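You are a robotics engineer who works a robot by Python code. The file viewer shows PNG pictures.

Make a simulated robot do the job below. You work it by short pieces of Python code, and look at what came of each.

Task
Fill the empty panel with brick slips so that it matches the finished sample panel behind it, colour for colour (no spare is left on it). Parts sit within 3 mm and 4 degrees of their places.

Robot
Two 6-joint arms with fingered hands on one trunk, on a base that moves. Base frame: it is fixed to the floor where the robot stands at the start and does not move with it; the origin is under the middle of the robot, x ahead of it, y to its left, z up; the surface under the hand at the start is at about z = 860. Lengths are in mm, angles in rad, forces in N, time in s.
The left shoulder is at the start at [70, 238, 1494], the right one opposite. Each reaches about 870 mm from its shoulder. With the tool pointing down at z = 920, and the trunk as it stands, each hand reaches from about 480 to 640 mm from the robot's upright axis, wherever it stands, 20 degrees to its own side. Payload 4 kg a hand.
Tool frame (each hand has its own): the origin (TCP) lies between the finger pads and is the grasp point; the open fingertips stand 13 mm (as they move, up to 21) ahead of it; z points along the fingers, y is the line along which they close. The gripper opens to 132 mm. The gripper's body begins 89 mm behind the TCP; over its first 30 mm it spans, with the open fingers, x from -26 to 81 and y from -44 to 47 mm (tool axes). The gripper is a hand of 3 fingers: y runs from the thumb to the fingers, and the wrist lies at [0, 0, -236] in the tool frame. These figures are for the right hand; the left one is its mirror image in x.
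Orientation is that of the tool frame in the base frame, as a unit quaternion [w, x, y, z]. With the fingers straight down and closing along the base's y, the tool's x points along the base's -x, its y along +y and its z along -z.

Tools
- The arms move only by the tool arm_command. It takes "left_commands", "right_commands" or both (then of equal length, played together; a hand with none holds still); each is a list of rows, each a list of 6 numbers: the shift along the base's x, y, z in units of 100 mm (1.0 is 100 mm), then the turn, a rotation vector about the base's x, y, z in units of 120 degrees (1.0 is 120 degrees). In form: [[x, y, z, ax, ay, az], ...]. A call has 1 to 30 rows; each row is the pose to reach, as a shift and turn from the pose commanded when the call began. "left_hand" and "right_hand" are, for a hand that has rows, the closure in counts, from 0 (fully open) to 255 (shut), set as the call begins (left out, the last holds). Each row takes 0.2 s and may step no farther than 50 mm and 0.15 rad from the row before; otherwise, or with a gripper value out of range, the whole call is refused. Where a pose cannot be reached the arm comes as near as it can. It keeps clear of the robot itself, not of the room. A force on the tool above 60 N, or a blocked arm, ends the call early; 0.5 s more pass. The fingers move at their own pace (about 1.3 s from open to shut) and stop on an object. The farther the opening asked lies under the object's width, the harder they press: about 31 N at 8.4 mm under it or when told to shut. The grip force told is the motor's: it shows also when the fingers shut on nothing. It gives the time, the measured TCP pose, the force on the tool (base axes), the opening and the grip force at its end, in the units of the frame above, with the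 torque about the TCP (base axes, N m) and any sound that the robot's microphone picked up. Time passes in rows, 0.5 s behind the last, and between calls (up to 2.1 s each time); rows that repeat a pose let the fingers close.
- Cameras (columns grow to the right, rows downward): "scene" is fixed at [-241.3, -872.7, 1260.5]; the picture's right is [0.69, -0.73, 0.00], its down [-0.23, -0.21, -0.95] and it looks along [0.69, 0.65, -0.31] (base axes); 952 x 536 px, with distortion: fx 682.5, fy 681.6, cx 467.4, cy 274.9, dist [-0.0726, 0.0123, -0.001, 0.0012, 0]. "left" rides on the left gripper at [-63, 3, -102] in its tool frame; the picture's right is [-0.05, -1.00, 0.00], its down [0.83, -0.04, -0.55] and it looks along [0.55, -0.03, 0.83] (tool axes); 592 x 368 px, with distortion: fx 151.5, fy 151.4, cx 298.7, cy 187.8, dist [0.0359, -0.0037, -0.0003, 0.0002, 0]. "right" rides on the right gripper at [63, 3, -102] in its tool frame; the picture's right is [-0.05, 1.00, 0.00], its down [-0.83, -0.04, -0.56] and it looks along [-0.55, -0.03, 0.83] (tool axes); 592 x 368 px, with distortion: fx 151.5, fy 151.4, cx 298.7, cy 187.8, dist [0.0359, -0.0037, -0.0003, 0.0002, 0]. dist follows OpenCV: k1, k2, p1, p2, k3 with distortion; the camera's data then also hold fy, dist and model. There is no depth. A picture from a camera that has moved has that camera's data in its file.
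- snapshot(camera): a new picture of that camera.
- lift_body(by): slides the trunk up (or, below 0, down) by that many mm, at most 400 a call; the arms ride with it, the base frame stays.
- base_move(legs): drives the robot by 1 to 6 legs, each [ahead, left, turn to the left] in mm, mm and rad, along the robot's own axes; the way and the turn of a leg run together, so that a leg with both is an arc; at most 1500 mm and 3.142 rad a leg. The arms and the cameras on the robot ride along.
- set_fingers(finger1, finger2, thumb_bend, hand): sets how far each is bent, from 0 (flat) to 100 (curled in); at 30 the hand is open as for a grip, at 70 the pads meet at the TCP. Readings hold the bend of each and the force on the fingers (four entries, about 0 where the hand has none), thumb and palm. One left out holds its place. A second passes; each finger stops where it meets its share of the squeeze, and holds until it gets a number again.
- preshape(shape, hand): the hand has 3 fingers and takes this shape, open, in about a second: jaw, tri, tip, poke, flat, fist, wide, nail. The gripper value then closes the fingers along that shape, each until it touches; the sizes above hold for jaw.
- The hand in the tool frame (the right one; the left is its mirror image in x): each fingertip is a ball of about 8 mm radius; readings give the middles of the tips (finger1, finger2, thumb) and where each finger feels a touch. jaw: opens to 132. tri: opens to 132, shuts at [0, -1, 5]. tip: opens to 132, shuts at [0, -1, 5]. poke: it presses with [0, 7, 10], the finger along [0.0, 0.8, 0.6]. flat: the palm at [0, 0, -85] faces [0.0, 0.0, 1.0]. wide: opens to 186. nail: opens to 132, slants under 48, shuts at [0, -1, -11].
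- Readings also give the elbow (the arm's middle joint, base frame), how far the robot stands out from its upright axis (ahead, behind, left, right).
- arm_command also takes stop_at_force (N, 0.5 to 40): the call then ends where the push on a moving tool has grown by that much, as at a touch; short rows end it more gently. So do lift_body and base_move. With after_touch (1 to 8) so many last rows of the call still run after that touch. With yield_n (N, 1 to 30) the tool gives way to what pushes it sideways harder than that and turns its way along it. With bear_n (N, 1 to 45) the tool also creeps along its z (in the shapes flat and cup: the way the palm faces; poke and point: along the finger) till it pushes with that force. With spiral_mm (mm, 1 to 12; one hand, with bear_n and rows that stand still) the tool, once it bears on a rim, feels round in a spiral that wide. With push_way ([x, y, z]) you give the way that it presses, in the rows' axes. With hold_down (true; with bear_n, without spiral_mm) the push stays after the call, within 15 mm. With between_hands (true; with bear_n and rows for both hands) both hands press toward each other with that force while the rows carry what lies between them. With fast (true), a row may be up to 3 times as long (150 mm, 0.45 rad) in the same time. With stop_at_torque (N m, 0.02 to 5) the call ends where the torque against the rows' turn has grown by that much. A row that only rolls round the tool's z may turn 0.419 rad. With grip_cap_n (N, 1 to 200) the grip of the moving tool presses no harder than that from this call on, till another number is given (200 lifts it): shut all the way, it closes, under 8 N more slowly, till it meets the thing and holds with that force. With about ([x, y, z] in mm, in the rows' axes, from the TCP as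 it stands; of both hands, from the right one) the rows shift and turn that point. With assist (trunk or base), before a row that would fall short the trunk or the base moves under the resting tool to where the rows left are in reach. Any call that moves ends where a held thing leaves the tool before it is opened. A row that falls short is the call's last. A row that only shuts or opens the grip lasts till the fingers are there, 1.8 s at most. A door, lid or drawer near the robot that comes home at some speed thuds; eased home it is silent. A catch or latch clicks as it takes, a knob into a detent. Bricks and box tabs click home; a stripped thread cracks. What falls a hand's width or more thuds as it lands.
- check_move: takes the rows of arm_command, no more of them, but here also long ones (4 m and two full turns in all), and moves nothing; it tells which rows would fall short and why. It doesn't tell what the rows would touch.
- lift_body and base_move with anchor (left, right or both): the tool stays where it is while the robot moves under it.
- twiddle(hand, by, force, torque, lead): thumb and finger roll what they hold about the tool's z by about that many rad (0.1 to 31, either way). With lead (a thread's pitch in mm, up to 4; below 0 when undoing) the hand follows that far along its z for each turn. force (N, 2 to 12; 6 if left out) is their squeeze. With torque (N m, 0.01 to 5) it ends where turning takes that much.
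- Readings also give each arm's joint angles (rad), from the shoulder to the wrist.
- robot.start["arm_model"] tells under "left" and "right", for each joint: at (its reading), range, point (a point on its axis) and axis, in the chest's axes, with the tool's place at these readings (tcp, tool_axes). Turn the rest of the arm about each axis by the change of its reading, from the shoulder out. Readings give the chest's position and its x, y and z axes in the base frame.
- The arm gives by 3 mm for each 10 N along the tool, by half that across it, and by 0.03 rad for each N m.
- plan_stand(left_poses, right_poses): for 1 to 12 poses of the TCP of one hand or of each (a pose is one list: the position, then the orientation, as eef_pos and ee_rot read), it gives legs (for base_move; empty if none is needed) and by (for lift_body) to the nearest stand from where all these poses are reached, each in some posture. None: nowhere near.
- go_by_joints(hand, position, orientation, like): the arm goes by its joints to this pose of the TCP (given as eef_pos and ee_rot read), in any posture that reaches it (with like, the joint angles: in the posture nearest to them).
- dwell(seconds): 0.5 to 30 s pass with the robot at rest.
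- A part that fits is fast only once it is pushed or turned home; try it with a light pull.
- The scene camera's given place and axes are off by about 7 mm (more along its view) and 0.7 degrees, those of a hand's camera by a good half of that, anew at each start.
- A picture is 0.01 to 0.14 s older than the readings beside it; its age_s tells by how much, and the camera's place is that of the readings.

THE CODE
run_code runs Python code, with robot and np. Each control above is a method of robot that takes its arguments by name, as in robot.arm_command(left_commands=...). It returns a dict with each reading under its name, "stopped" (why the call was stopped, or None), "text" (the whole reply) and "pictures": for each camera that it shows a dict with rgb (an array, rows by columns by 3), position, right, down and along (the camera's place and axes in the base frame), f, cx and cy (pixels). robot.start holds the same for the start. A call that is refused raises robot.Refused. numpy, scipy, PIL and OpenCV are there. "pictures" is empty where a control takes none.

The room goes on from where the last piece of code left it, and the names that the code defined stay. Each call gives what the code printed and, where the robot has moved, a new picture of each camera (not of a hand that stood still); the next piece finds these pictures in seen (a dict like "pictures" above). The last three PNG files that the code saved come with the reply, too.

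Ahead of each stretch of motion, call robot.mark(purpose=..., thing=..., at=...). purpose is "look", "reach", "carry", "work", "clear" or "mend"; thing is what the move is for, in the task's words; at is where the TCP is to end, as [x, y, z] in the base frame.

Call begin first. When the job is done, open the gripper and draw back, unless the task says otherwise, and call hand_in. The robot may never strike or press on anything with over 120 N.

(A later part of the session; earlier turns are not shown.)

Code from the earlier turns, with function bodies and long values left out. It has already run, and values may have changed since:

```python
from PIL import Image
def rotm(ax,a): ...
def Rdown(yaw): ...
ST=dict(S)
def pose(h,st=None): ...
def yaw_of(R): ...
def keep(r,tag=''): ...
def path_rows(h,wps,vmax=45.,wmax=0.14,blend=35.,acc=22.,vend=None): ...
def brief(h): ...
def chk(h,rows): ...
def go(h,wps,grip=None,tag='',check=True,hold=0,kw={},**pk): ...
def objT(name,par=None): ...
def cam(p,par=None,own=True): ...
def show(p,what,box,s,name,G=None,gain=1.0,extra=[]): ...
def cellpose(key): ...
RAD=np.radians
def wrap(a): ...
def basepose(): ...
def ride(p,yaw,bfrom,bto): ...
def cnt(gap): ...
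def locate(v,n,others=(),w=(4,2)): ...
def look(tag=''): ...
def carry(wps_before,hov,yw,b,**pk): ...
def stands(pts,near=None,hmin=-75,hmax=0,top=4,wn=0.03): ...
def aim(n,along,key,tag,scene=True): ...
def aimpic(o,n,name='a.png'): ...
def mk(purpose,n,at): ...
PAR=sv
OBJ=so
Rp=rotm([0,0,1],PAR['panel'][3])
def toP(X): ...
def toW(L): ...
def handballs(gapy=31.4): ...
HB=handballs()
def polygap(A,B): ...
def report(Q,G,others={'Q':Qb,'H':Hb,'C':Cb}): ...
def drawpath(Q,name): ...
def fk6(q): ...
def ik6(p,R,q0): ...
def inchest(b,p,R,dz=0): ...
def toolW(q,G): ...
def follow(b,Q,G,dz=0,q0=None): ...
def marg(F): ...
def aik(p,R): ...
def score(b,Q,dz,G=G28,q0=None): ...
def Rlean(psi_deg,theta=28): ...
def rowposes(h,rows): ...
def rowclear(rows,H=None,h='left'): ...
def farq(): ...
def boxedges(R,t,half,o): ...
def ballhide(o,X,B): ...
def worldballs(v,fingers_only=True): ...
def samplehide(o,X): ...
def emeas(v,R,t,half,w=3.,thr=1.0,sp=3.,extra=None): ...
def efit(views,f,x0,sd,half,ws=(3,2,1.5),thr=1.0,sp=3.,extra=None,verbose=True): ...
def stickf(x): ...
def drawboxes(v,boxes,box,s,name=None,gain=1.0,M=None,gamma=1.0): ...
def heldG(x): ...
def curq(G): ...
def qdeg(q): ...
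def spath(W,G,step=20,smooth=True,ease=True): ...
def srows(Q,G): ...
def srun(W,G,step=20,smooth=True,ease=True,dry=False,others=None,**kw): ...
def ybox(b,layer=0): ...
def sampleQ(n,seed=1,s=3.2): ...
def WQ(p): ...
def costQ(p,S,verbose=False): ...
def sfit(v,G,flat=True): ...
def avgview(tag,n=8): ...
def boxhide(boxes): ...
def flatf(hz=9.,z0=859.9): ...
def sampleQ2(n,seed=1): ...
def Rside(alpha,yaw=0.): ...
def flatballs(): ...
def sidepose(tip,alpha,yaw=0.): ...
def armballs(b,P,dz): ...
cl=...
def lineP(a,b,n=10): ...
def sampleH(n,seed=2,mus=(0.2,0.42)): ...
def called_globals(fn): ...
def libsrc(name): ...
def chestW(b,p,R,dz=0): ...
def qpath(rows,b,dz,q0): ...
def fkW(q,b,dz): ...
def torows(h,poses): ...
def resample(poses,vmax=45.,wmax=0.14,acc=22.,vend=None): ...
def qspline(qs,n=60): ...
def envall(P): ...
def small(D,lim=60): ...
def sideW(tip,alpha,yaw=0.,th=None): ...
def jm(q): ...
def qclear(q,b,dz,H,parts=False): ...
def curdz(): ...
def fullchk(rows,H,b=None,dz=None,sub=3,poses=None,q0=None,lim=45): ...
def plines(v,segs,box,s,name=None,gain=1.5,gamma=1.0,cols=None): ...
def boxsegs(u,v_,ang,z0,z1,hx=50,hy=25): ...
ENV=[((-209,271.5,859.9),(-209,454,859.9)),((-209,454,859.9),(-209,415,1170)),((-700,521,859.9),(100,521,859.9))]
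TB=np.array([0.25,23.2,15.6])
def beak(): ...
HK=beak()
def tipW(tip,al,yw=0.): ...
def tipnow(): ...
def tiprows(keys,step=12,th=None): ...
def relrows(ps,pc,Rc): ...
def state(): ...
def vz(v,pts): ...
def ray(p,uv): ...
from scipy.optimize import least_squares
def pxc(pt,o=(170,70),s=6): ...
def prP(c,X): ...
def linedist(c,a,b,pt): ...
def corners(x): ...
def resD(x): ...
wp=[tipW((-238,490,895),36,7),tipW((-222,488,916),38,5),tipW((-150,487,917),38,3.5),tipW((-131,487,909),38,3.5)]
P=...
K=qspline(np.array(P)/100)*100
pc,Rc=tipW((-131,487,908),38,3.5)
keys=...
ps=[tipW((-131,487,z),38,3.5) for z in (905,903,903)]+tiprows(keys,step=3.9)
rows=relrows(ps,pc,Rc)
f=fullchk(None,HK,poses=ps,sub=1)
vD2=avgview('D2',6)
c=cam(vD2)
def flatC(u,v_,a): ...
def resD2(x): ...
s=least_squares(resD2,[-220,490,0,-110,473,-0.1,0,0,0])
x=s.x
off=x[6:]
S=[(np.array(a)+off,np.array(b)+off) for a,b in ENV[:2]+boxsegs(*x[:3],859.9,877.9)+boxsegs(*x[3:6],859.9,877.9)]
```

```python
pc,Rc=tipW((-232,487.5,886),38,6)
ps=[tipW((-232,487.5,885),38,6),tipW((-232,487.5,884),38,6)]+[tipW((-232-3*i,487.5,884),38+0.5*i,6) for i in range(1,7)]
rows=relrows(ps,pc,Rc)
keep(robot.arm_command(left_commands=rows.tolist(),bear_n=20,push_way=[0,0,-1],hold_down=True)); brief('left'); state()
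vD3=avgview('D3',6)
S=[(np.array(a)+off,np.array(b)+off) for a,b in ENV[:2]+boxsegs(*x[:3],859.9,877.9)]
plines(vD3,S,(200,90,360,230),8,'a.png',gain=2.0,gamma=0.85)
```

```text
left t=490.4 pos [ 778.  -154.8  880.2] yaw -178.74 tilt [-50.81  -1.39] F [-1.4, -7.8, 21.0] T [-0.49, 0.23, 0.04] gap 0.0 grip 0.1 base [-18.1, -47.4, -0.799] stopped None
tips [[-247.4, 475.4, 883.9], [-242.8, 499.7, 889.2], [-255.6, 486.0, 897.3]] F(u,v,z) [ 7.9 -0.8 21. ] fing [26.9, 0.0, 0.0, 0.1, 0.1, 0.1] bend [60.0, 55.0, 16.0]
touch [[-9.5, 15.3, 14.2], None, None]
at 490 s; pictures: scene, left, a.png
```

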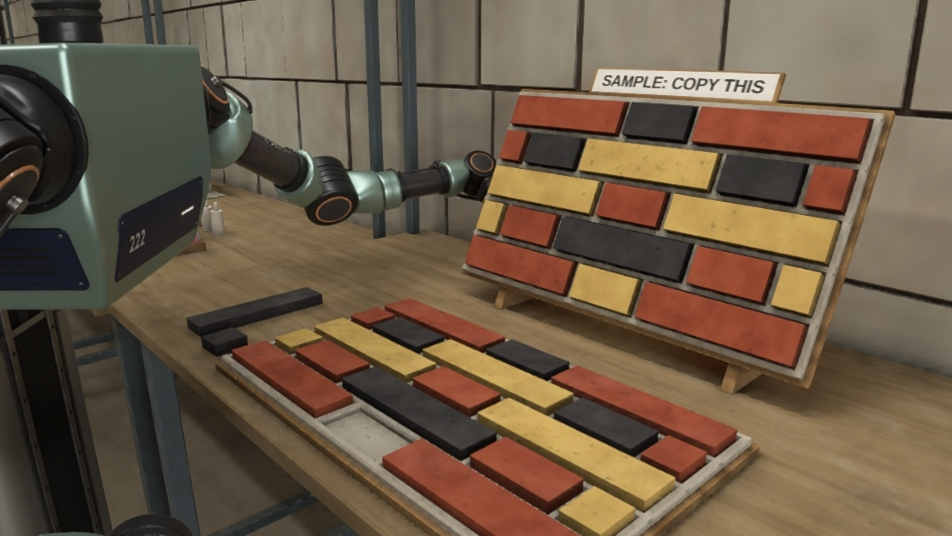

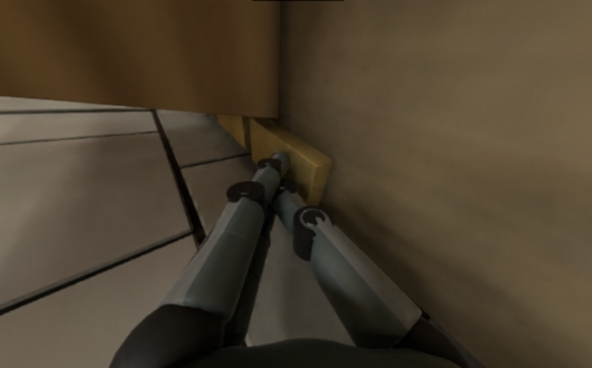

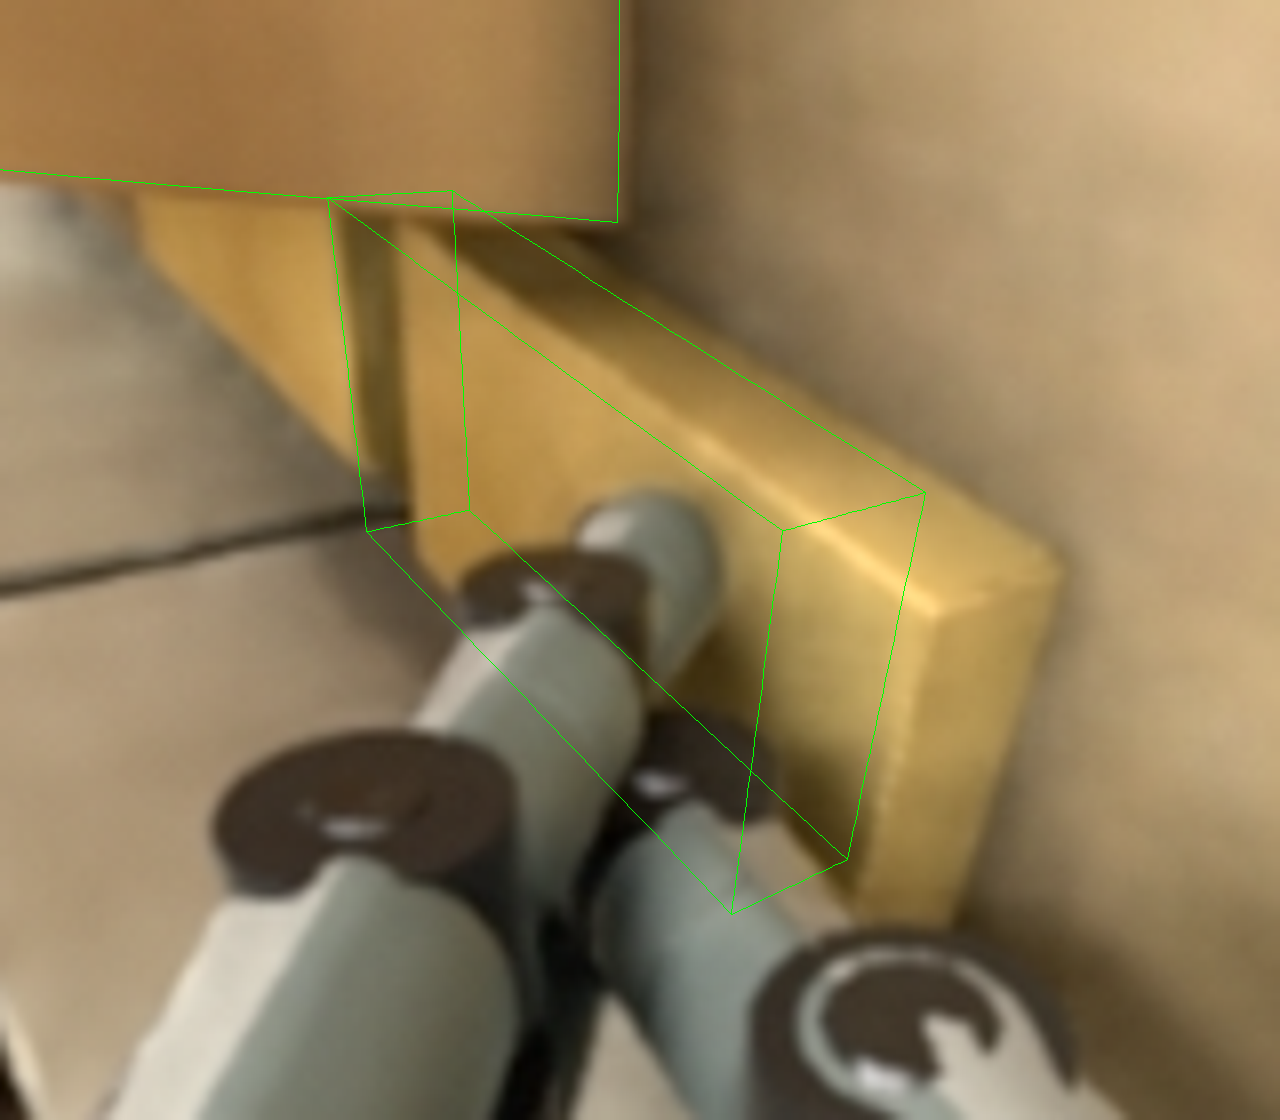

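```python
b=basepose(); HJ=handballs(38)
print('upright pick, camera toward +u')
for u,v_ in ((-350,460),(-365,440),(-365,420),(-365,400),(-365,380),(-380,420),(-380,380)):
    s=''
    for dz in (-300,-220,-150,-80,0):
        q=np.array([0.6,0.7,1.0,0.6,-1.6,0.2]); pW=np.ravel(toW([u,v_,878.7]))
        q,e,P=ik6(*inchest(b,pW,Rdown(RAD(-94.5)),dz),q); q2,e2,P=ik6(*inchest(b,pW+[0,0,50],Rdown(RAD(-94.5)),dz),q)
        s+=' | %d: q4 %.2f jm %.2f/%.2f e %d/%d'%(dz,q[2],jm(q),jm(q2),e,e2)
        if dz==-150: cl=small(qclear(q,b,dz,HJ),40)
    print((u,v_),s,cl)
print('drag ends at present trunk height')
for tip in ((-350,460),(-365,440),(-385,440),(-385,420),(-385,400)):
    s=''
    for al,yw_ in ((45,6),(55,6),(55,-10),(62,0)):
        q=np.array([0.4,1.0,1.1,1.6,-1.35,-1.2]); q,e,P=ik6(*inchest(b,*tipW((*tip,885),al,yw_),curdz()),q); s+=' | %d,%d: %s e%d'%(al,yw_,q.round(2)[[0,1,2,4]],e)
    print(tip,s)
```

```text
upright pick, camera toward +u
(-350, 460)  | -300: q4 1.03 jm 0.10/0.00 e 0/2 | -220: q4 0.90 jm 0.29/0.17 e 0/0 | -150: q4 0.66 jm 0.50/0.35 e 0/0 | -80: q4 0.38 jm 0.34/0.51 e 14/0 | 0: q4 0.43 jm 0.40/0.40 e 57/30 {'sample': 30, 'wall': 12, 'table': 6}
(-365, 440)  | -300: q4 1.18 jm 0.06/0.00 e 0/15 | -220: q4 1.07 jm 0.25/0.13 e 0/0 | -150: q4 0.88 jm 0.43/0.29 e 0/0 | -80: q4 0.51 jm 0.48/0.49 e 0/0 | 0: q4 0.43 jm 0.40/0.05 e 38/6 {'sample': 39, 'wall': 32, 'table': 6}
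(-365, 420)  | -300: q4 1.30 jm 0.03/0.00 e 0/24 | -220: q4 1.20 jm 0.21/0.10 e 0/0 | -150: q4 1.03 jm 0.39/0.26 e 0/0 | -80: q4 0.76 jm 0.60/0.44 e 0/0 | 0: q4 0.43 jm 0.40/0.52 e 21/0 {'sample': 31, 'table': 6}
(-365, 400)  | -300: q4 1.41 jm 0.02/0.00 e 0/29 | -220: q4 1.31 jm 0.19/0.08 e 0/0 | -150: q4 1.16 jm 0.36/0.24 e 0/0 | -80: q4 0.92 jm 0.55/0.41 e 0/0 | 0: q4 0.19 jm 0.15/0.00 e 0/924 {'sample': 27, 'table': 6}
(-365, 380)  | -300: q4 1.52 jm 0.01/0.00 e 0/31 | -220: q4 1.42 jm 0.18/0.08 e 0/0 | -150: q4 1.28 jm 0.34/0.23 e 0/0 | -80: q4 1.06 jm 0.52/0.39 e 0/0 | 0: q4 0.62 jm 0.59/0.61 e 0/0 {'sample': 26, 'table': 6}
(-380, 420)  | -300: q4 1.31 jm 0.05/0.00 e 0/19 | -220: q4 1.21 jm 0.23/0.11 e 0/0 | -150: q4 1.05 jm 0.39/0.27 e 0/0 | -80: q4 0.78 jm 0.60/0.45 e 0/0 | 0: q4 0.43 jm 0.40/0.55 e 19/0 {'table': 6}
(-380, 380)  | -300: q4 1.53 jm 0.04/0.00 e 0/21 | -220: q4 1.43 jm 0.20/0.10 e 0/0 | -150: q4 1.29 jm 0.35/0.25 e 0/0 | -80: q4 1.07 jm 0.53/0.40 e 0/0 | 0: q4 0.65 jm 0.61/0.61 e 0/0 {'sample': 30, 'table': 6}
drag ends at present trunk height
(-350, 460)  | 45,6: [ 0.29  1.07  1.07 -1.32] e0 | 55,6: [ 0.38  1.04  1.13 -1.43] e0 | 55,-10: [ 0.73  0.89  0.76 -1.7 ] e0 | 62,0: [ 0.55  0.95  1.05 -1.62] e0
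(-365, 440)  | 45,6: [ 0.08  1.19  1.18 -1.2 ] e0 | 55,6: [ 0.19  1.16  1.24 -1.32] e0 | 55,-10: [ 0.55  0.98  0.93 -1.67] e0 | 62,0: [ 0.39  1.05  1.18 -1.56] e0
(-385, 440)  | 45,6: [ 0.03  1.24  1.15 -1.19] e0 | 55,6: [ 0.12  1.22  1.22 -1.3 ] e0 | 55,-10: [ 0.53  1.01  0.9  -1.67] e0 | 62,0: [ 0.34  1.1   1.16 -1.53] e0
(-385, 420)  | 45,6: [-0.24  1.41  1.27 -1.01] e0 | 55,6: [-0.12  1.39  1.34 -1.11] e0 | 55,-10: [ 0.36  1.09  1.06 -1.59] e0 | 62,0: [ 0.18  1.2   1.29 -1.43] e0
(-385, 400)  | 45,6: [-0.38  1.49  1.34 -0.91] e13 | 55,6: [-0.27  1.49  1.41 -0.99] e12 | 55,-10: [ 0.18  1.18  1.19 -1.49] e0 | 62,0: [-0.04  1.36  1.4  -1.26] e0
at 490 s; pictures: none, as the robot has not moved
```

```python
T1=np.array(ST['left_fingertips'][0]); print(T1)
p0,R0=pose('left'); t1=toP(p0+R0@T1); print(t1)
K=np.array([(t1[0],t1[1],t1[2],41,6),(-305,t1[1],t1[2],43,4),(-355,440,t1[2],45,-12),(-402,364,t1[2],46,-28)])
Kq=qspline(K/100)*100
dense=[sideW(k[:3],k[3],k[4],T1) for k in Kq]
ps=resample(dense,vmax=8.3,wmax=0.05,acc=3); pc,Rc=dense[0]
rows=relrows(ps,pc,Rc); c=chk('left',rows); f=fullchk(None,HK,poses=ps,sub=1,lim=70); print(len(rows),c,f)
print([toP(p+R@T1)[:2].round().tolist() for p,R in ps])
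```

```text
[-11.8  17.1  15.1]
[-247.63  474.26  882.63]
25 every row is in reach {'clear': {'foot': 41, 'wall': 5, 'post': 59, 'table': 19}, 'jm': 0.16, 'err': np.float64(0.2), 'jstep': np.float64(0.05), 'q': [0.46, 1.02, 0.88, 1.61, -1.84, -1.79]}
[[-251.0, 474.0], [-257.0, 474.0], [-265.0, 474.0], [-273.0, 474.0], [-282.0, 474.0], [-290.0, 473.0], [-298.0, 472.0], [-306.0, 469.0], [-315.0, 466.0], [-323.0, 462.0], [-330.0, 457.0], [-338.0, 451.0], [-345.0, 445.0], [-351.0, 439.0], [-357.0, 432.0], [-363.0, 425.0], [-368.0, 418.0], [-373.0, 410.0], [-378.0, 403.0], [-383.0, 395.0], [-388.0, 387.0], [-392.0, 380.0], [-397.0, 372.0], [-400.0, 367.0], [-402.0, 364.0]]
at 490 s; pictures: scene
```

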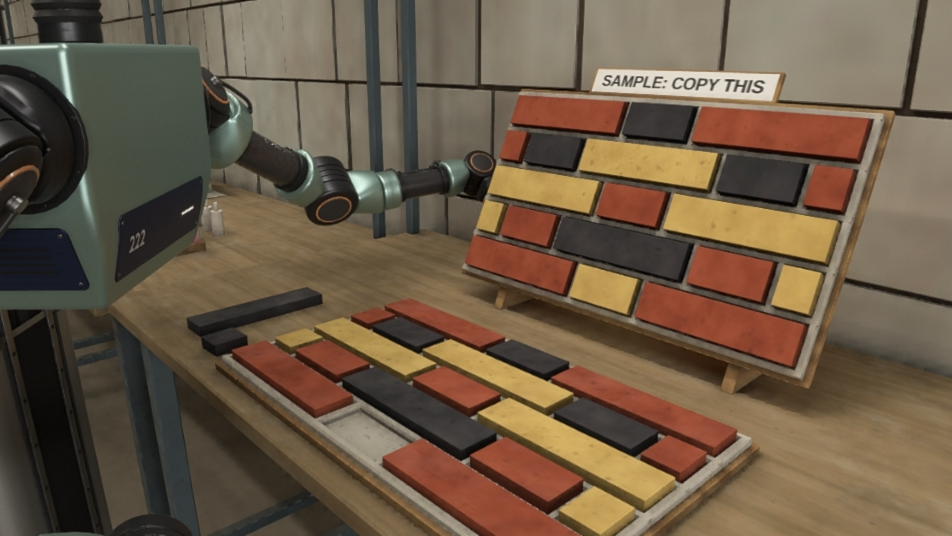

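```python
K=np.array([(t1[0],t1[1],t1[2],41,6),(-305,t1[1]-1,t1[2],43,7),(-355,440,t1[2],45,-2),(-400,364,t1[2],46,-24)])
Kq=qspline(K/100)*100
dense=[sideW(k[:3],k[3],k[4],T1) for k in Kq]
ps=resample(dense,vmax=7.8,wmax=0.05,acc=3); pc,Rc=dense[0]
rows=relrows(ps,pc,Rc); c=chk('left',rows); f=fullchk(None,HK,poses=ps,sub=1,lim=70); print(len(rows),c,f)
assert len(rows)<=30 and 'every row' in c and min(f['clear'].values())>9 and f['err']<1
robot.mark(purpose='work',thing='yellow half brick slip',at=[int(x) for x in ps[-1][0]])
keep(robot.arm_command(left_commands=rows.tolist(),bear_n=20,push_way=[0,0,-1],hold_down=True)); brief('left'); state()
vD4=avgview('D4',4)
Image.fromarray(np.clip(vD4['rgb'].astype(float)*1.4,0,255).astype(np.uint8)).resize((1776,1104),Image.BICUBIC).save('a.png')
```

```text
27 every row is in reach {'clear': {'foot': 41, 'wall': 14, 'post': 54, 'table': 19}, 'jm': 0.26, 'err': np.float64(0.1), 'jstep': np.float64(0.04), 'q': [0.35, 1.07, 0.96, 1.72, -1.75, -1.71]}
left t=496.2 pos [693.1  -0.8 883.8] yaw 151.66 tilt [-39.79  21.08] F [8.1, -5.7, 21.6] T [-0.31, 0.38, 0.21] gap 0.0 grip 0.1 base [-18.2, -47.4, -0.799] stopped None
tips [[-404.9, 369.6, 881.7], [-386.4, 387.5, 889.7], [-402.1, 381.4, 897.5]] F(u,v,z) [ 5.   8.5 21.6] fing [26.6, 0.0, 0.0, 0.0, 0.0, 0.0] bend [63.0, 55.0, 16.0]
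touch [[-9.9, 10.2, 15.6], None, None]
at 496 s; pictures: scene, left, a.png
```

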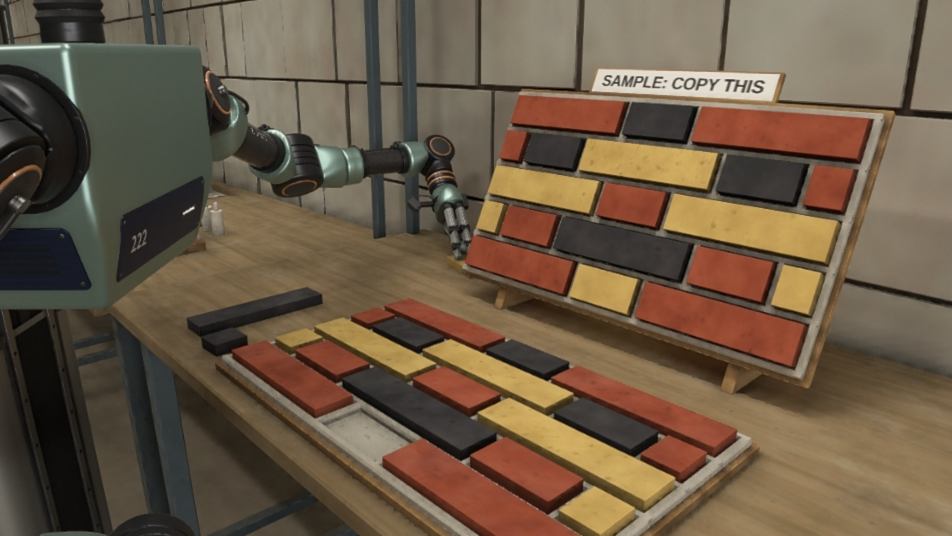

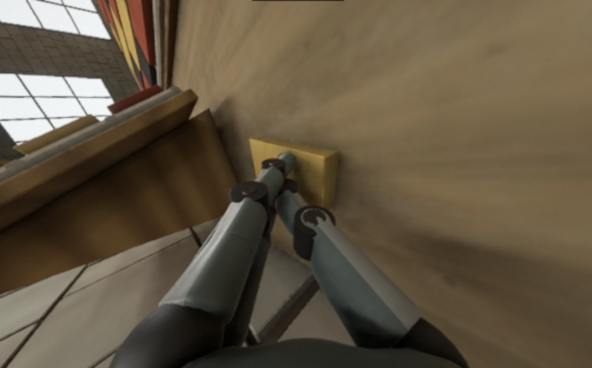

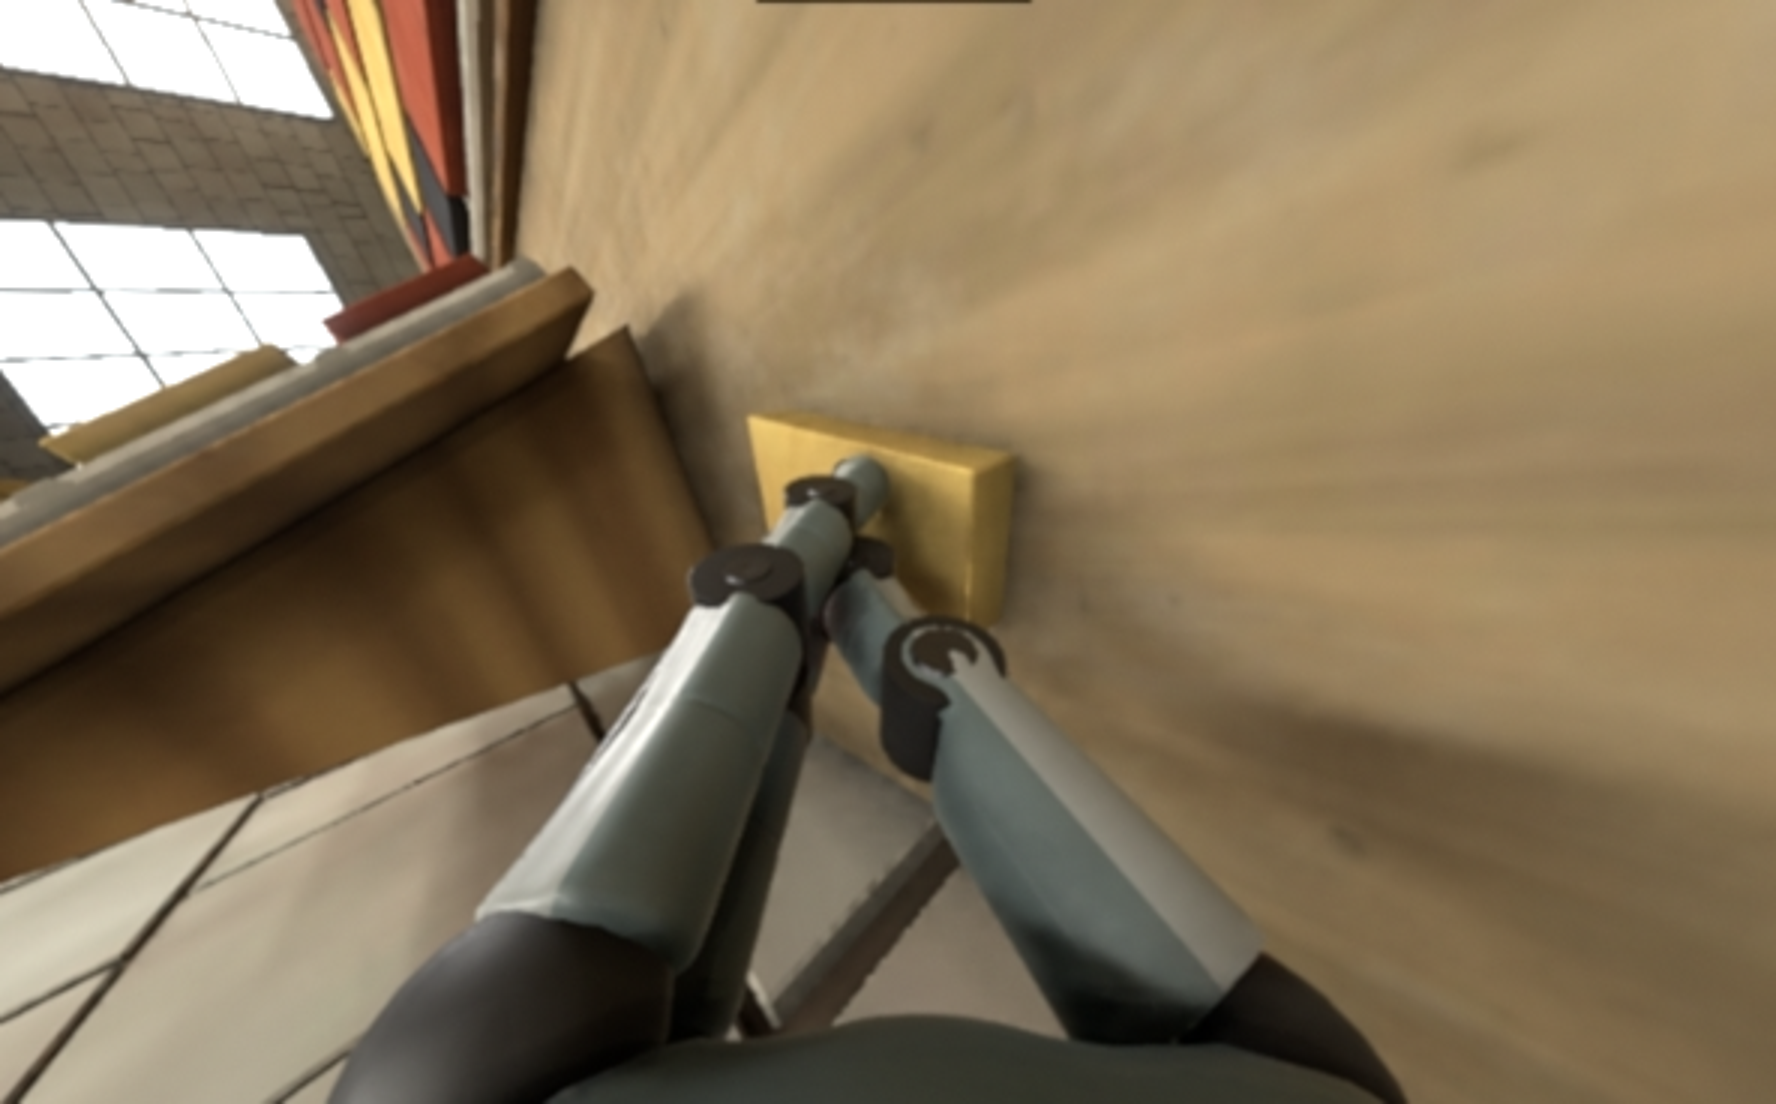

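```python
c=cam(vD4); P3=lambda p: pxc(p,(0,0),3)
def resD4(x):
    off=x[3:6]; C=flatC(*x[:3]); r=[]
    for k,pt in (((-1,-1,1),(971,475)),((-1,-1,-1),(1015,455)),((1,-1,1),(750,416))): r+=list(prP(c,C(*k)+off)-P3(pt))
    for k1,k2,pt in (((-1,-1,1),(-1,1,1),(968,615)),((1,-1,1),(1,1,1),(768,525)),((-1,-1,-1),(-1,1,-1),(1002,615))): r.append(linedist(c,C(*k1)+off,C(*k2)+off,P3(pt)))
    return np.array(r+list(off/[.1,.1,1.5]))
s=least_squares(resD4,[-385,380,-0.1,0,0,0]); x=s.x; print(x[:2].round(1),np.degrees(x[2]).round(1),x[3:].round(1),np.abs(s.fun).round(1))
OBJ['Y2'].update(n=1,under=None); PAR['Y2']=np.r_[np.ravel(toW([x[0],x[1],0]))[:2],PAR['panel'][3]+x[2]]
PAR['Y1']=np.r_[np.ravel(toW([-113,474,0]))[:2],PAR['panel'][3]+RAD(-5.4)]
t=objT('Y2')[1]; b=basepose()
for yw in (PAR['Y2'][2],PAR['Y2'][2]+np.pi):
  for dz in (0,-30,-60):
    q=np.array([0.5,0.5,0.8,0.5,-1.2,0.2 if yw<0 else 2.9])
    q,e,P=ik6(*inchest(b,t+[0,0,.8],Rdown(yw),dz),q); q2,e2,P=ik6(*inchest(b,t+[0,0,50],Rdown(yw),dz),q)
    print(np.degrees(yw).round(),dz,q.round(2),round(e,1),small(qclear(q,b,dz,handballs(40)),45),q2.round(2),small(qclear(q2,b,dz,handballs(40)),45))
print(ST['left_joint angles'])
```

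```text
[-383.2  381.8] -17.3 [ 0.   0.  -0.1] [0.3 0.3 0.6 0.2 0.5 0.5 0.9 0.5 0.1 0.  0.  0.1]
-112.0 0 [ 0.47  0.49  0.63  0.46 -1.2   0.  ] 0.0 {'sample': 18, 'table': 6} [ 0.36  0.55  0.94  0.52 -1.39  0.1 ] {'sample': 6}
-112.0 -30 [ 0.4   0.52  0.84  0.5  -1.32  0.06] 0.0 {'sample': 18, 'table': 6} [ 0.33  0.59  1.06  0.56 -1.47  0.14] {'sample': 6}
-112.0 -60 [ 0.35  0.56  0.98  0.53 -1.42  0.11] 0.0 {'sample': 18, 'table': 6} [ 0.31  0.63  1.17  0.59 -1.55  0.18] {'sample': 6}
68.0 0 [ 0.48  0.49  0.63  0.46 -1.2   3.  ] 27.7 {'sample': 44, 'table': 6} [ 0.37  0.55  0.93  0.52 -1.39  3.  ] {'sample': 44}
68.0 -30 [ 0.4   0.52  0.83  0.5  -1.32  3.  ] 40.5 {'sample': 44, 'table': 6} [ 0.33  0.59  1.06  0.55 -1.47  3.  ] {'sample': 44}
68.0 -60 [ 0.35  0.56  0.98  0.53 -1.42  3.  ] 50.5 {'sample': 44, 'table': 6} [ 0.31  0.63  1.16  0.59 -1.55  3.  ] {'sample': 44}
[0.344, 1.087, 0.0, 0.942, 1.761, -1.744, -1.731]
at 496 s; pictures: none, as the robot has not moved
```

```python
ywH=PAR['Y2'][2]; ax=np.array([np.cos(ywH),np.sin(ywH),0]); side=np.cross([0,0,1],ax)
HW=handballs(74)
def Gpose(back,up,lean,lean2=0):
    return t-ax*back+[0,0,up],rotm(ax,RAD(lean2))@rotm(side,RAD(-lean))@Rdown(ywH)
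for back,up,lean,l2 in ((10,55,20,0),(10,55,28,0),(10,55,20,10),(10,55,15,15),(5,55,25,8)):
    pG,RG=Gpose(back,up,lean,l2); q=np.array([0.4,1.0,1.3,1.2,-1.8,0.]); s=''
    for dz in (-300,-200,-100,0):
        q,e,P=ik6(*inchest(b,pG,RG,dz),q); s+=' | %.2f/%.2f/%d'%(q[2],jm(q),e)
        if dz in(-300,0): s+=str(q.round(2))+str(small(qclear(q,b,dz,HW),55))
    print((back,up,lean,l2),(Rp.T@RG[:,2]).round(2),s)
```

```text
(10, 55, 20, 0) [ 0.33 -0.1  -0.94]  | 1.42/0.25/0[ 0.36  1.14  1.42  1.43 -1.76  0.36]{} | 1.33/0.40/0 | 1.12/0.51/0 | 0.68/0.65/0[ 0.41  0.66  0.68  0.99 -1.32 -0.21]{}
(10, 55, 28, 0) [ 0.45 -0.14 -0.88]  | 1.35/0.35/0[ 0.3   1.19  1.35  1.62 -1.66  0.28]{'table': 55} | 1.24/0.45/0 | 1.00/0.53/0 | 0.37/0.34/0[ 0.56  0.67  0.37  1.1  -1.31 -0.44]{'shelf': 50, 'table': 55}
(10, 55, 20, 10) [ 0.38  0.05 -0.93]  | 1.59/0.83/2[-0.12  1.57  1.59  1.84 -1.17  0.33]{'table': 49} | 1.51/0.76/0 | 1.31/0.77/0 | 0.96/0.87/0[ 0.18  0.72  0.96  1.12 -1.14 -0.15]{'table': 48}
(10, 55, 15, 15) [ 0.32  0.16 -0.93]  | 1.72/0.80/23[-0.18  1.65  1.72  1.73 -1.05  0.49]{'sample': 35, 'table': 44} | 1.64/0.88/0 | 1.45/0.88/0 | 1.13/0.97/0[ 0.07  0.72  1.13  1.01 -1.04 -0.02]{'table': 42}
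(5, 55, 25, 8) [ 0.44 -0.01 -0.9 ]  | 1.53/0.77/0[-0.06  1.5   1.53  1.87 -1.24  0.27]{'table': 51} | 1.44/0.71/0 | 1.22/0.73/0 | 0.83/0.79/0[ 0.25  0.71  0.83  1.2  -1.19 -0.26]{'table': 51}
at 496 s; pictures: none, as the robot has not moved
```

```python
pG,RG=Gpose(10,55,21,3); p0,R0=pose('left')
wps=[(p0+[0,0,28],R0),(pG,RG)]
rows=path_rows('left',wps,blend=15); c=chk('left',rows); f=fullchk(rows,HK,lim=60); print(len(rows),c,f)
print([round(min((p+HK[:,:3]@R.T)[:,2]-HK[:,3]),1) for p,R in rowposes('left',rows)])
assert 'every row' in c and f['err']<1 and min(f['clear'].values())>20
mk('reach','Y2',t)
go('left',wps,blend=15); assert ST['stopped'] is None
keep(robot.preshape(shape='jaw',hand='left')); print(ST['left_bend'],ST['left_finger_gap'])
keep(robot.lift_body(by=300,anchor='left')); brief('left'); print(ST['left_joint angles'],ST['chest position'],ST['right_eef_pos'])
v=look('hover Y2'); old=PAR['Y2'].copy(); G=locate(v,'Y2',w=(7,4,2)); print(old,PAR['Y2'],toP(objT('Y2')[1]))
show(v,['Y2'],(180,40,420,260),4.5,'a.png',G,gain=1.2)
```

```text
14 every row is in reach {'clear': {'wall': 37, 'post': 48, 'table': 30}, 'jm': 0.24, 'err': np.float64(0.2), 'jstep': np.float64(0.19), 'q': [0.25, 1.22, 1.47, 1.53, -1.62, 0.35]}
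[np.float64(903.9), np.float64(910.7), np.float64(910.7), np.float64(910.4), np.float64(910.1), np.float64(909.6), np.float64(909.1), np.float64(908.6), np.float64(908.1), np.float64(907.7), np.float64(907.4), np.float64(907.2), np.float64(907.2), np.float64(907.2)]
left t=499.5 pos [684.6 -22.1 922.6] yaw -112.37 tilt [-20.45   6.29] F [0.0, 0.0, 0.0] T [-0.04, -0.04, -0.03] gap 0.0 grip 0.2 base [-18.1, -47.4, -0.799] stopped None
[34.0, 33.0, 29.0] 132.0
left t=505.3 pos [685.2 -21.8 920. ] yaw -112.53 tilt [-20.43   6.31] F [-0.9, 0.4, 0.4] T [0.0, 0.02, 0.02] gap 131.0 grip 0.1 base [-18.1, -47.4, -0.799] stopped None
[0.347, 0.681, 0.0, 0.719, 1.07, -1.269, -0.246] [-16.4, -51.6, 1491.1] [-109.5, -444.7, 959.1]
locate Y2 31 mean res 0.13
Y2 [682.31, -32.97, -111.77] +- [0.16, 0.22, 0.29]
[684.18 -34.77  -1.95] [682.31 -32.97  -1.95] [-384.86  379.76  877.87]
at 505 s; pictures: scene, right, left, a.png
```

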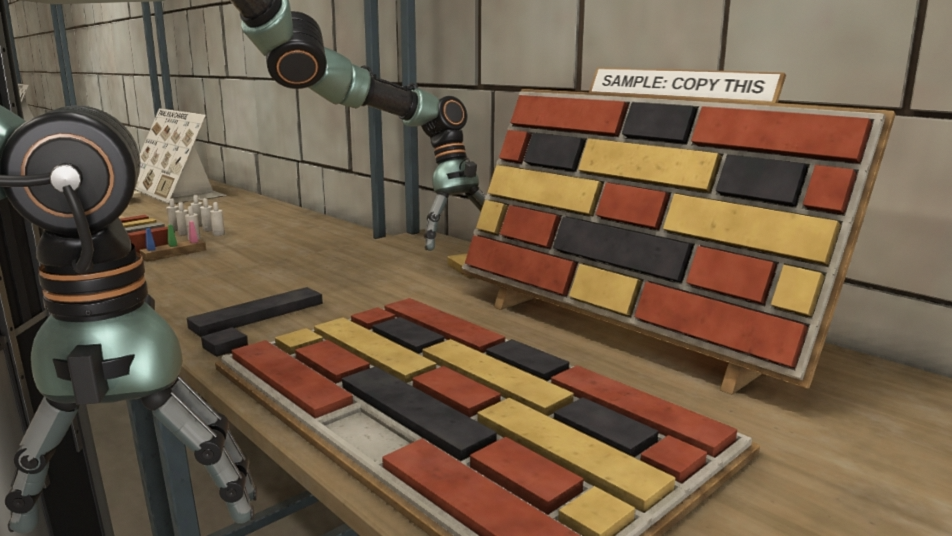

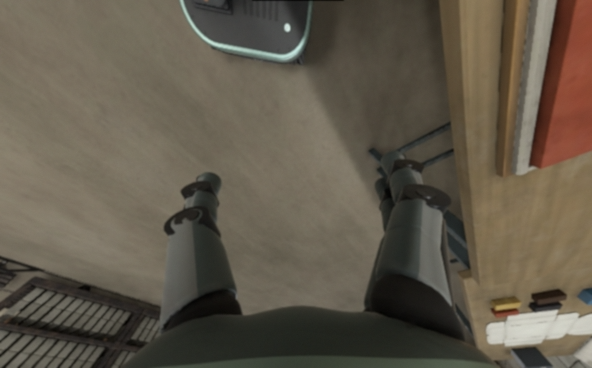

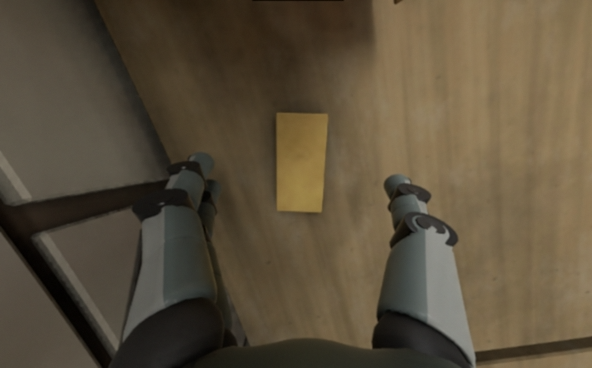

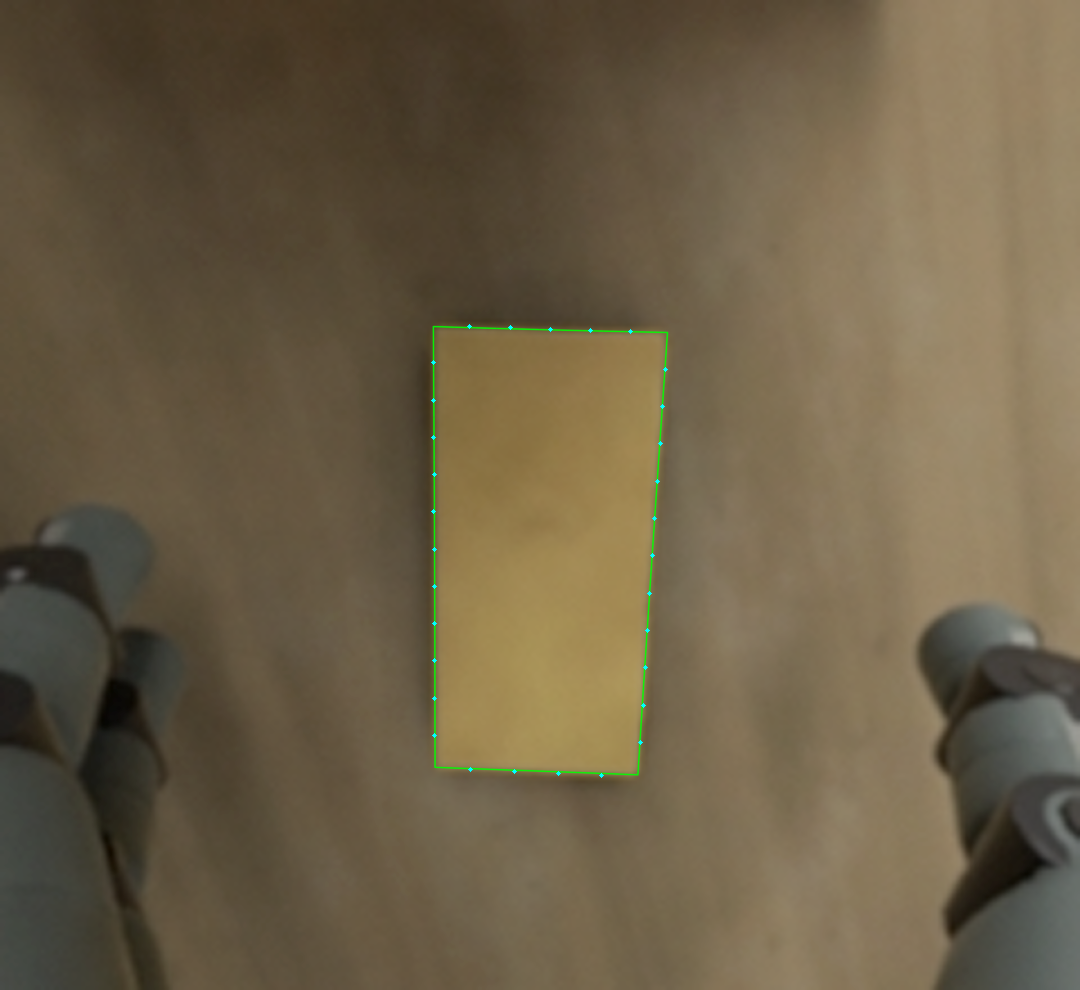

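```python
n='Y2'; key=(0,1); cp=cellpose(key)
t=objT(n)[1]; ywH=PAR[n][2]; ax=np.array([np.cos(ywH),np.sin(ywH),0]); side=np.cross([0,0,1],ax)
wps=[Gpose(6,20,3,0),(t+[0,0,0.8],Rdown(ywH))]
rows=path_rows('left',wps,blend=10,vend=6,wmax=0.09); c=chk('left',rows); f=fullchk(rows,handballs(42)); print(len(rows),c,f)
assert 'every row' in c and f['clear'].get('sample',99)>12
go('left',wps,grip=cnt(67),blend=10,vend=6,wmax=0.09); assert ST['stopped'] is None
v=look('at Y2'); G=locate(v,n,w=(3,2)); t=objT(n)[1]+[0,0,0.8]
p0,R0=pose('left'); e=t-p0; ey=wrap(PAR[n][2]-yaw_of(R0)); print('left to go',e.round(1),np.degrees(ey).round(1),'tilt',R0[:,2].round(3))
print(stands([np.r_[cp[:2],935,cp[2]],np.r_[cp[:2],900,cp[2]]],top=6,wn=0.08))
```

```text
7 every row is in reach {'clear': {'sample': 18, 'table': 6}, 'jm': 0.62, 'err': np.float64(0.2), 'jstep': np.float64(0.12), 'q': [0.46, 0.49, 0.66, 0.47, -1.21, 0.01]}
left t=507.1 pos [681.3 -33.1 881.3] yaw -111.86 tilt [-0.38  0.16] F [1.0, 0.3, 0.7] T [-0.01, 0.0, -0.01] gap 67.7 grip 0.0 base [-18.1, -47.4, -0.799] stopped None
locate Y2 31 mean res 0.11
Y2 [681.43, -33.05, -111.65] +- [0.17, 0.36, 0.21]
left to go [ 0.6  0.6 -1.3] -0.0 tilt [ 0.   -0.01 -1.  ]
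[-210. -100.] -70.0 margin 45.0 [[383.0, 243.0], [383.0, 243.0]]
[-200. -130.] -70.0 margin 47.0 [[351.0, 244.0], [351.0, 244.0]]
[-220. -160.] -65.0 margin 46.0 [[353.0, 243.0], [353.0, 243.0]]
[-230. -140.] -65.0 margin 46.0 [[375.0, 244.0], [375.0, 244.0]]
[-210. -110.] -70.0 margin 49.0 [[374.0, 247.0], [374.0, 247.0]]
[-210. -180.] -65.0 margin 46.0 [[330.0, 243.0], [330.0, 243.0]]
[-210.   -100.     -1.22]
at 507 s; pictures: scene, left
```

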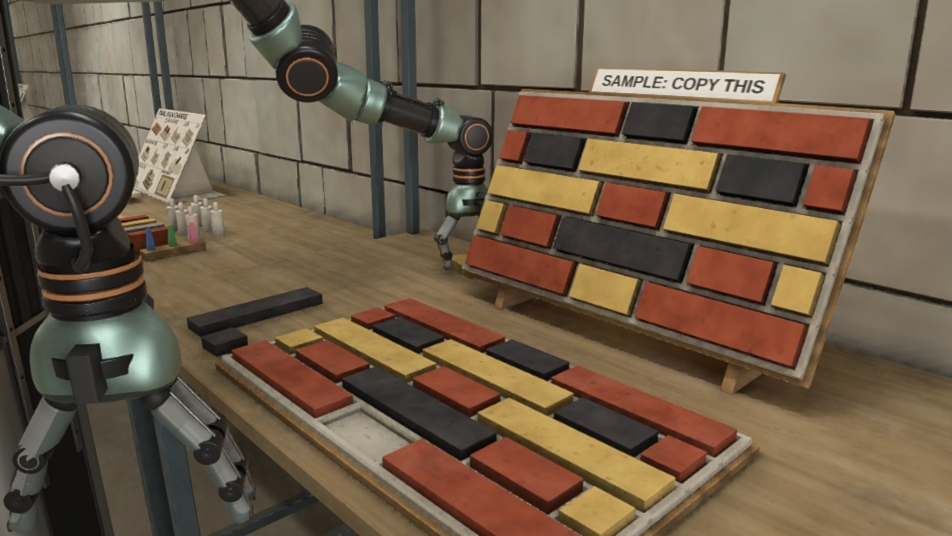

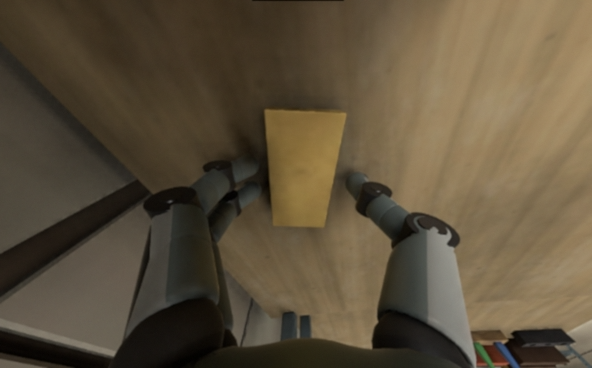

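```python
keep(robot.arm_command(left_commands=[list(e*0.8/100)+[0,0,0]]*4,left_hand=255)); brief('left')
assert 43.3<ST['left_finger_gap']<46.5 and ST['stopped'] is None
OBJ[n].update(on='hand',under=None)
bH=np.array([-210,-150,RAD(-68)]); p0,R0=pose('left'); hov=np.r_[cp[:2],932]
mk('carry',n,np.r_[cp[:2],903])
W=lambda *a: np.ravel(toW(list(a)))
pre=[(W(-394,380,897),R0),(W(-422,362,925),ywH),(W(-415,230,932),ywH+RAD(14))]
p_,y_=ride(hov,cp[2],bH,basepose())
rows=path_rows('left',pre+[(p_,y_)],blend=40); c=chk('left',rows); f=fullchk(rows,HB); print(len(rows),c,f)
print([toP(p).round().tolist() for p,R in rowposes('left',rows)])
assert 'every row' in c and f['clear'].get('sample',99)>15 and f['err']<1
carry(pre,hov,cp[2],bH,blend=40)
o=aim(n,False,key,'over %s'%(key,)); aimpic(o,n)
```

```text
left t=508.3 pos [681.9 -31.7 879.4] yaw -111.86 tilt [-0.38  0.16] F [-0.3, 0.5, 0.4] T [0.01, 0.01, -0.01] gap 45.2 grip 30.8 base [-18.1, -47.4, -0.799] stopped None
10 every row is in reach {'clear': {'sample': 20, 'panel': 28, 'table': 12}, 'jm': 0.36, 'err': np.float64(0.1), 'jstep': np.float64(0.29), 'q': [-0.23, 0.05, 1.87, 0.05, -1.65, 1.12]}
[[-396.0, 378.0, 897.0], [-418.0, 355.0, 922.0], [-419.0, 314.0, 928.0], [-417.0, 272.0, 930.0], [-407.0, 231.0, 932.0], [-380.0, 199.0, 932.0], [-348.0, 171.0, 932.0], [-316.0, 143.0, 932.0], [-290.0, 120.0, 932.0], [-275.0, 106.0, 932.0]]
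arm first to [ 401. -121.  932.] -72.0
left t=510.9 pos [ 401.4 -123.5  933.8] yaw -72.34 tilt [0.07 0.09] F [0.1, 0.3, -2.0] T [0.0, -0.02, 0.0] gap 44.8 grip 31.1 base [-18.1, -47.4, -0.799] stopped None
base [-209.9, -153.9, -1.181] wanted [-210.   -150.     -1.19] t 513.2 None
left t=513.2 pos [ 151.4 -375.8  933.5] yaw -94.30 tilt [0. 0.] F [0.0, 0.2, -1.8] T [-0.01, -0.01, 0.01] gap 44.8 grip 31.1 base [-209.9, -153.9, -1.181] stopped None
panel 211 med 0.26 v278 [0.02, -0.01, 0.06, 0.06, 0.52, -0.49] +- [0.05, 0.05, 0.06, 0.18, 0.53, 0.23]
held Y2 [(36, 0.2), (15, 0.31)] in tool [-0.55  0.44 -0.41] yaw -0.04 sd [0.15 0.21 0.27] [0.22 0.71 0.36]
to go: xy [-1.52  0.39] yaw -0.32 tilt [ 0.02 -0.08] slip top z 933.9
at 513 s; pictures: scene, right, left, a.png
```

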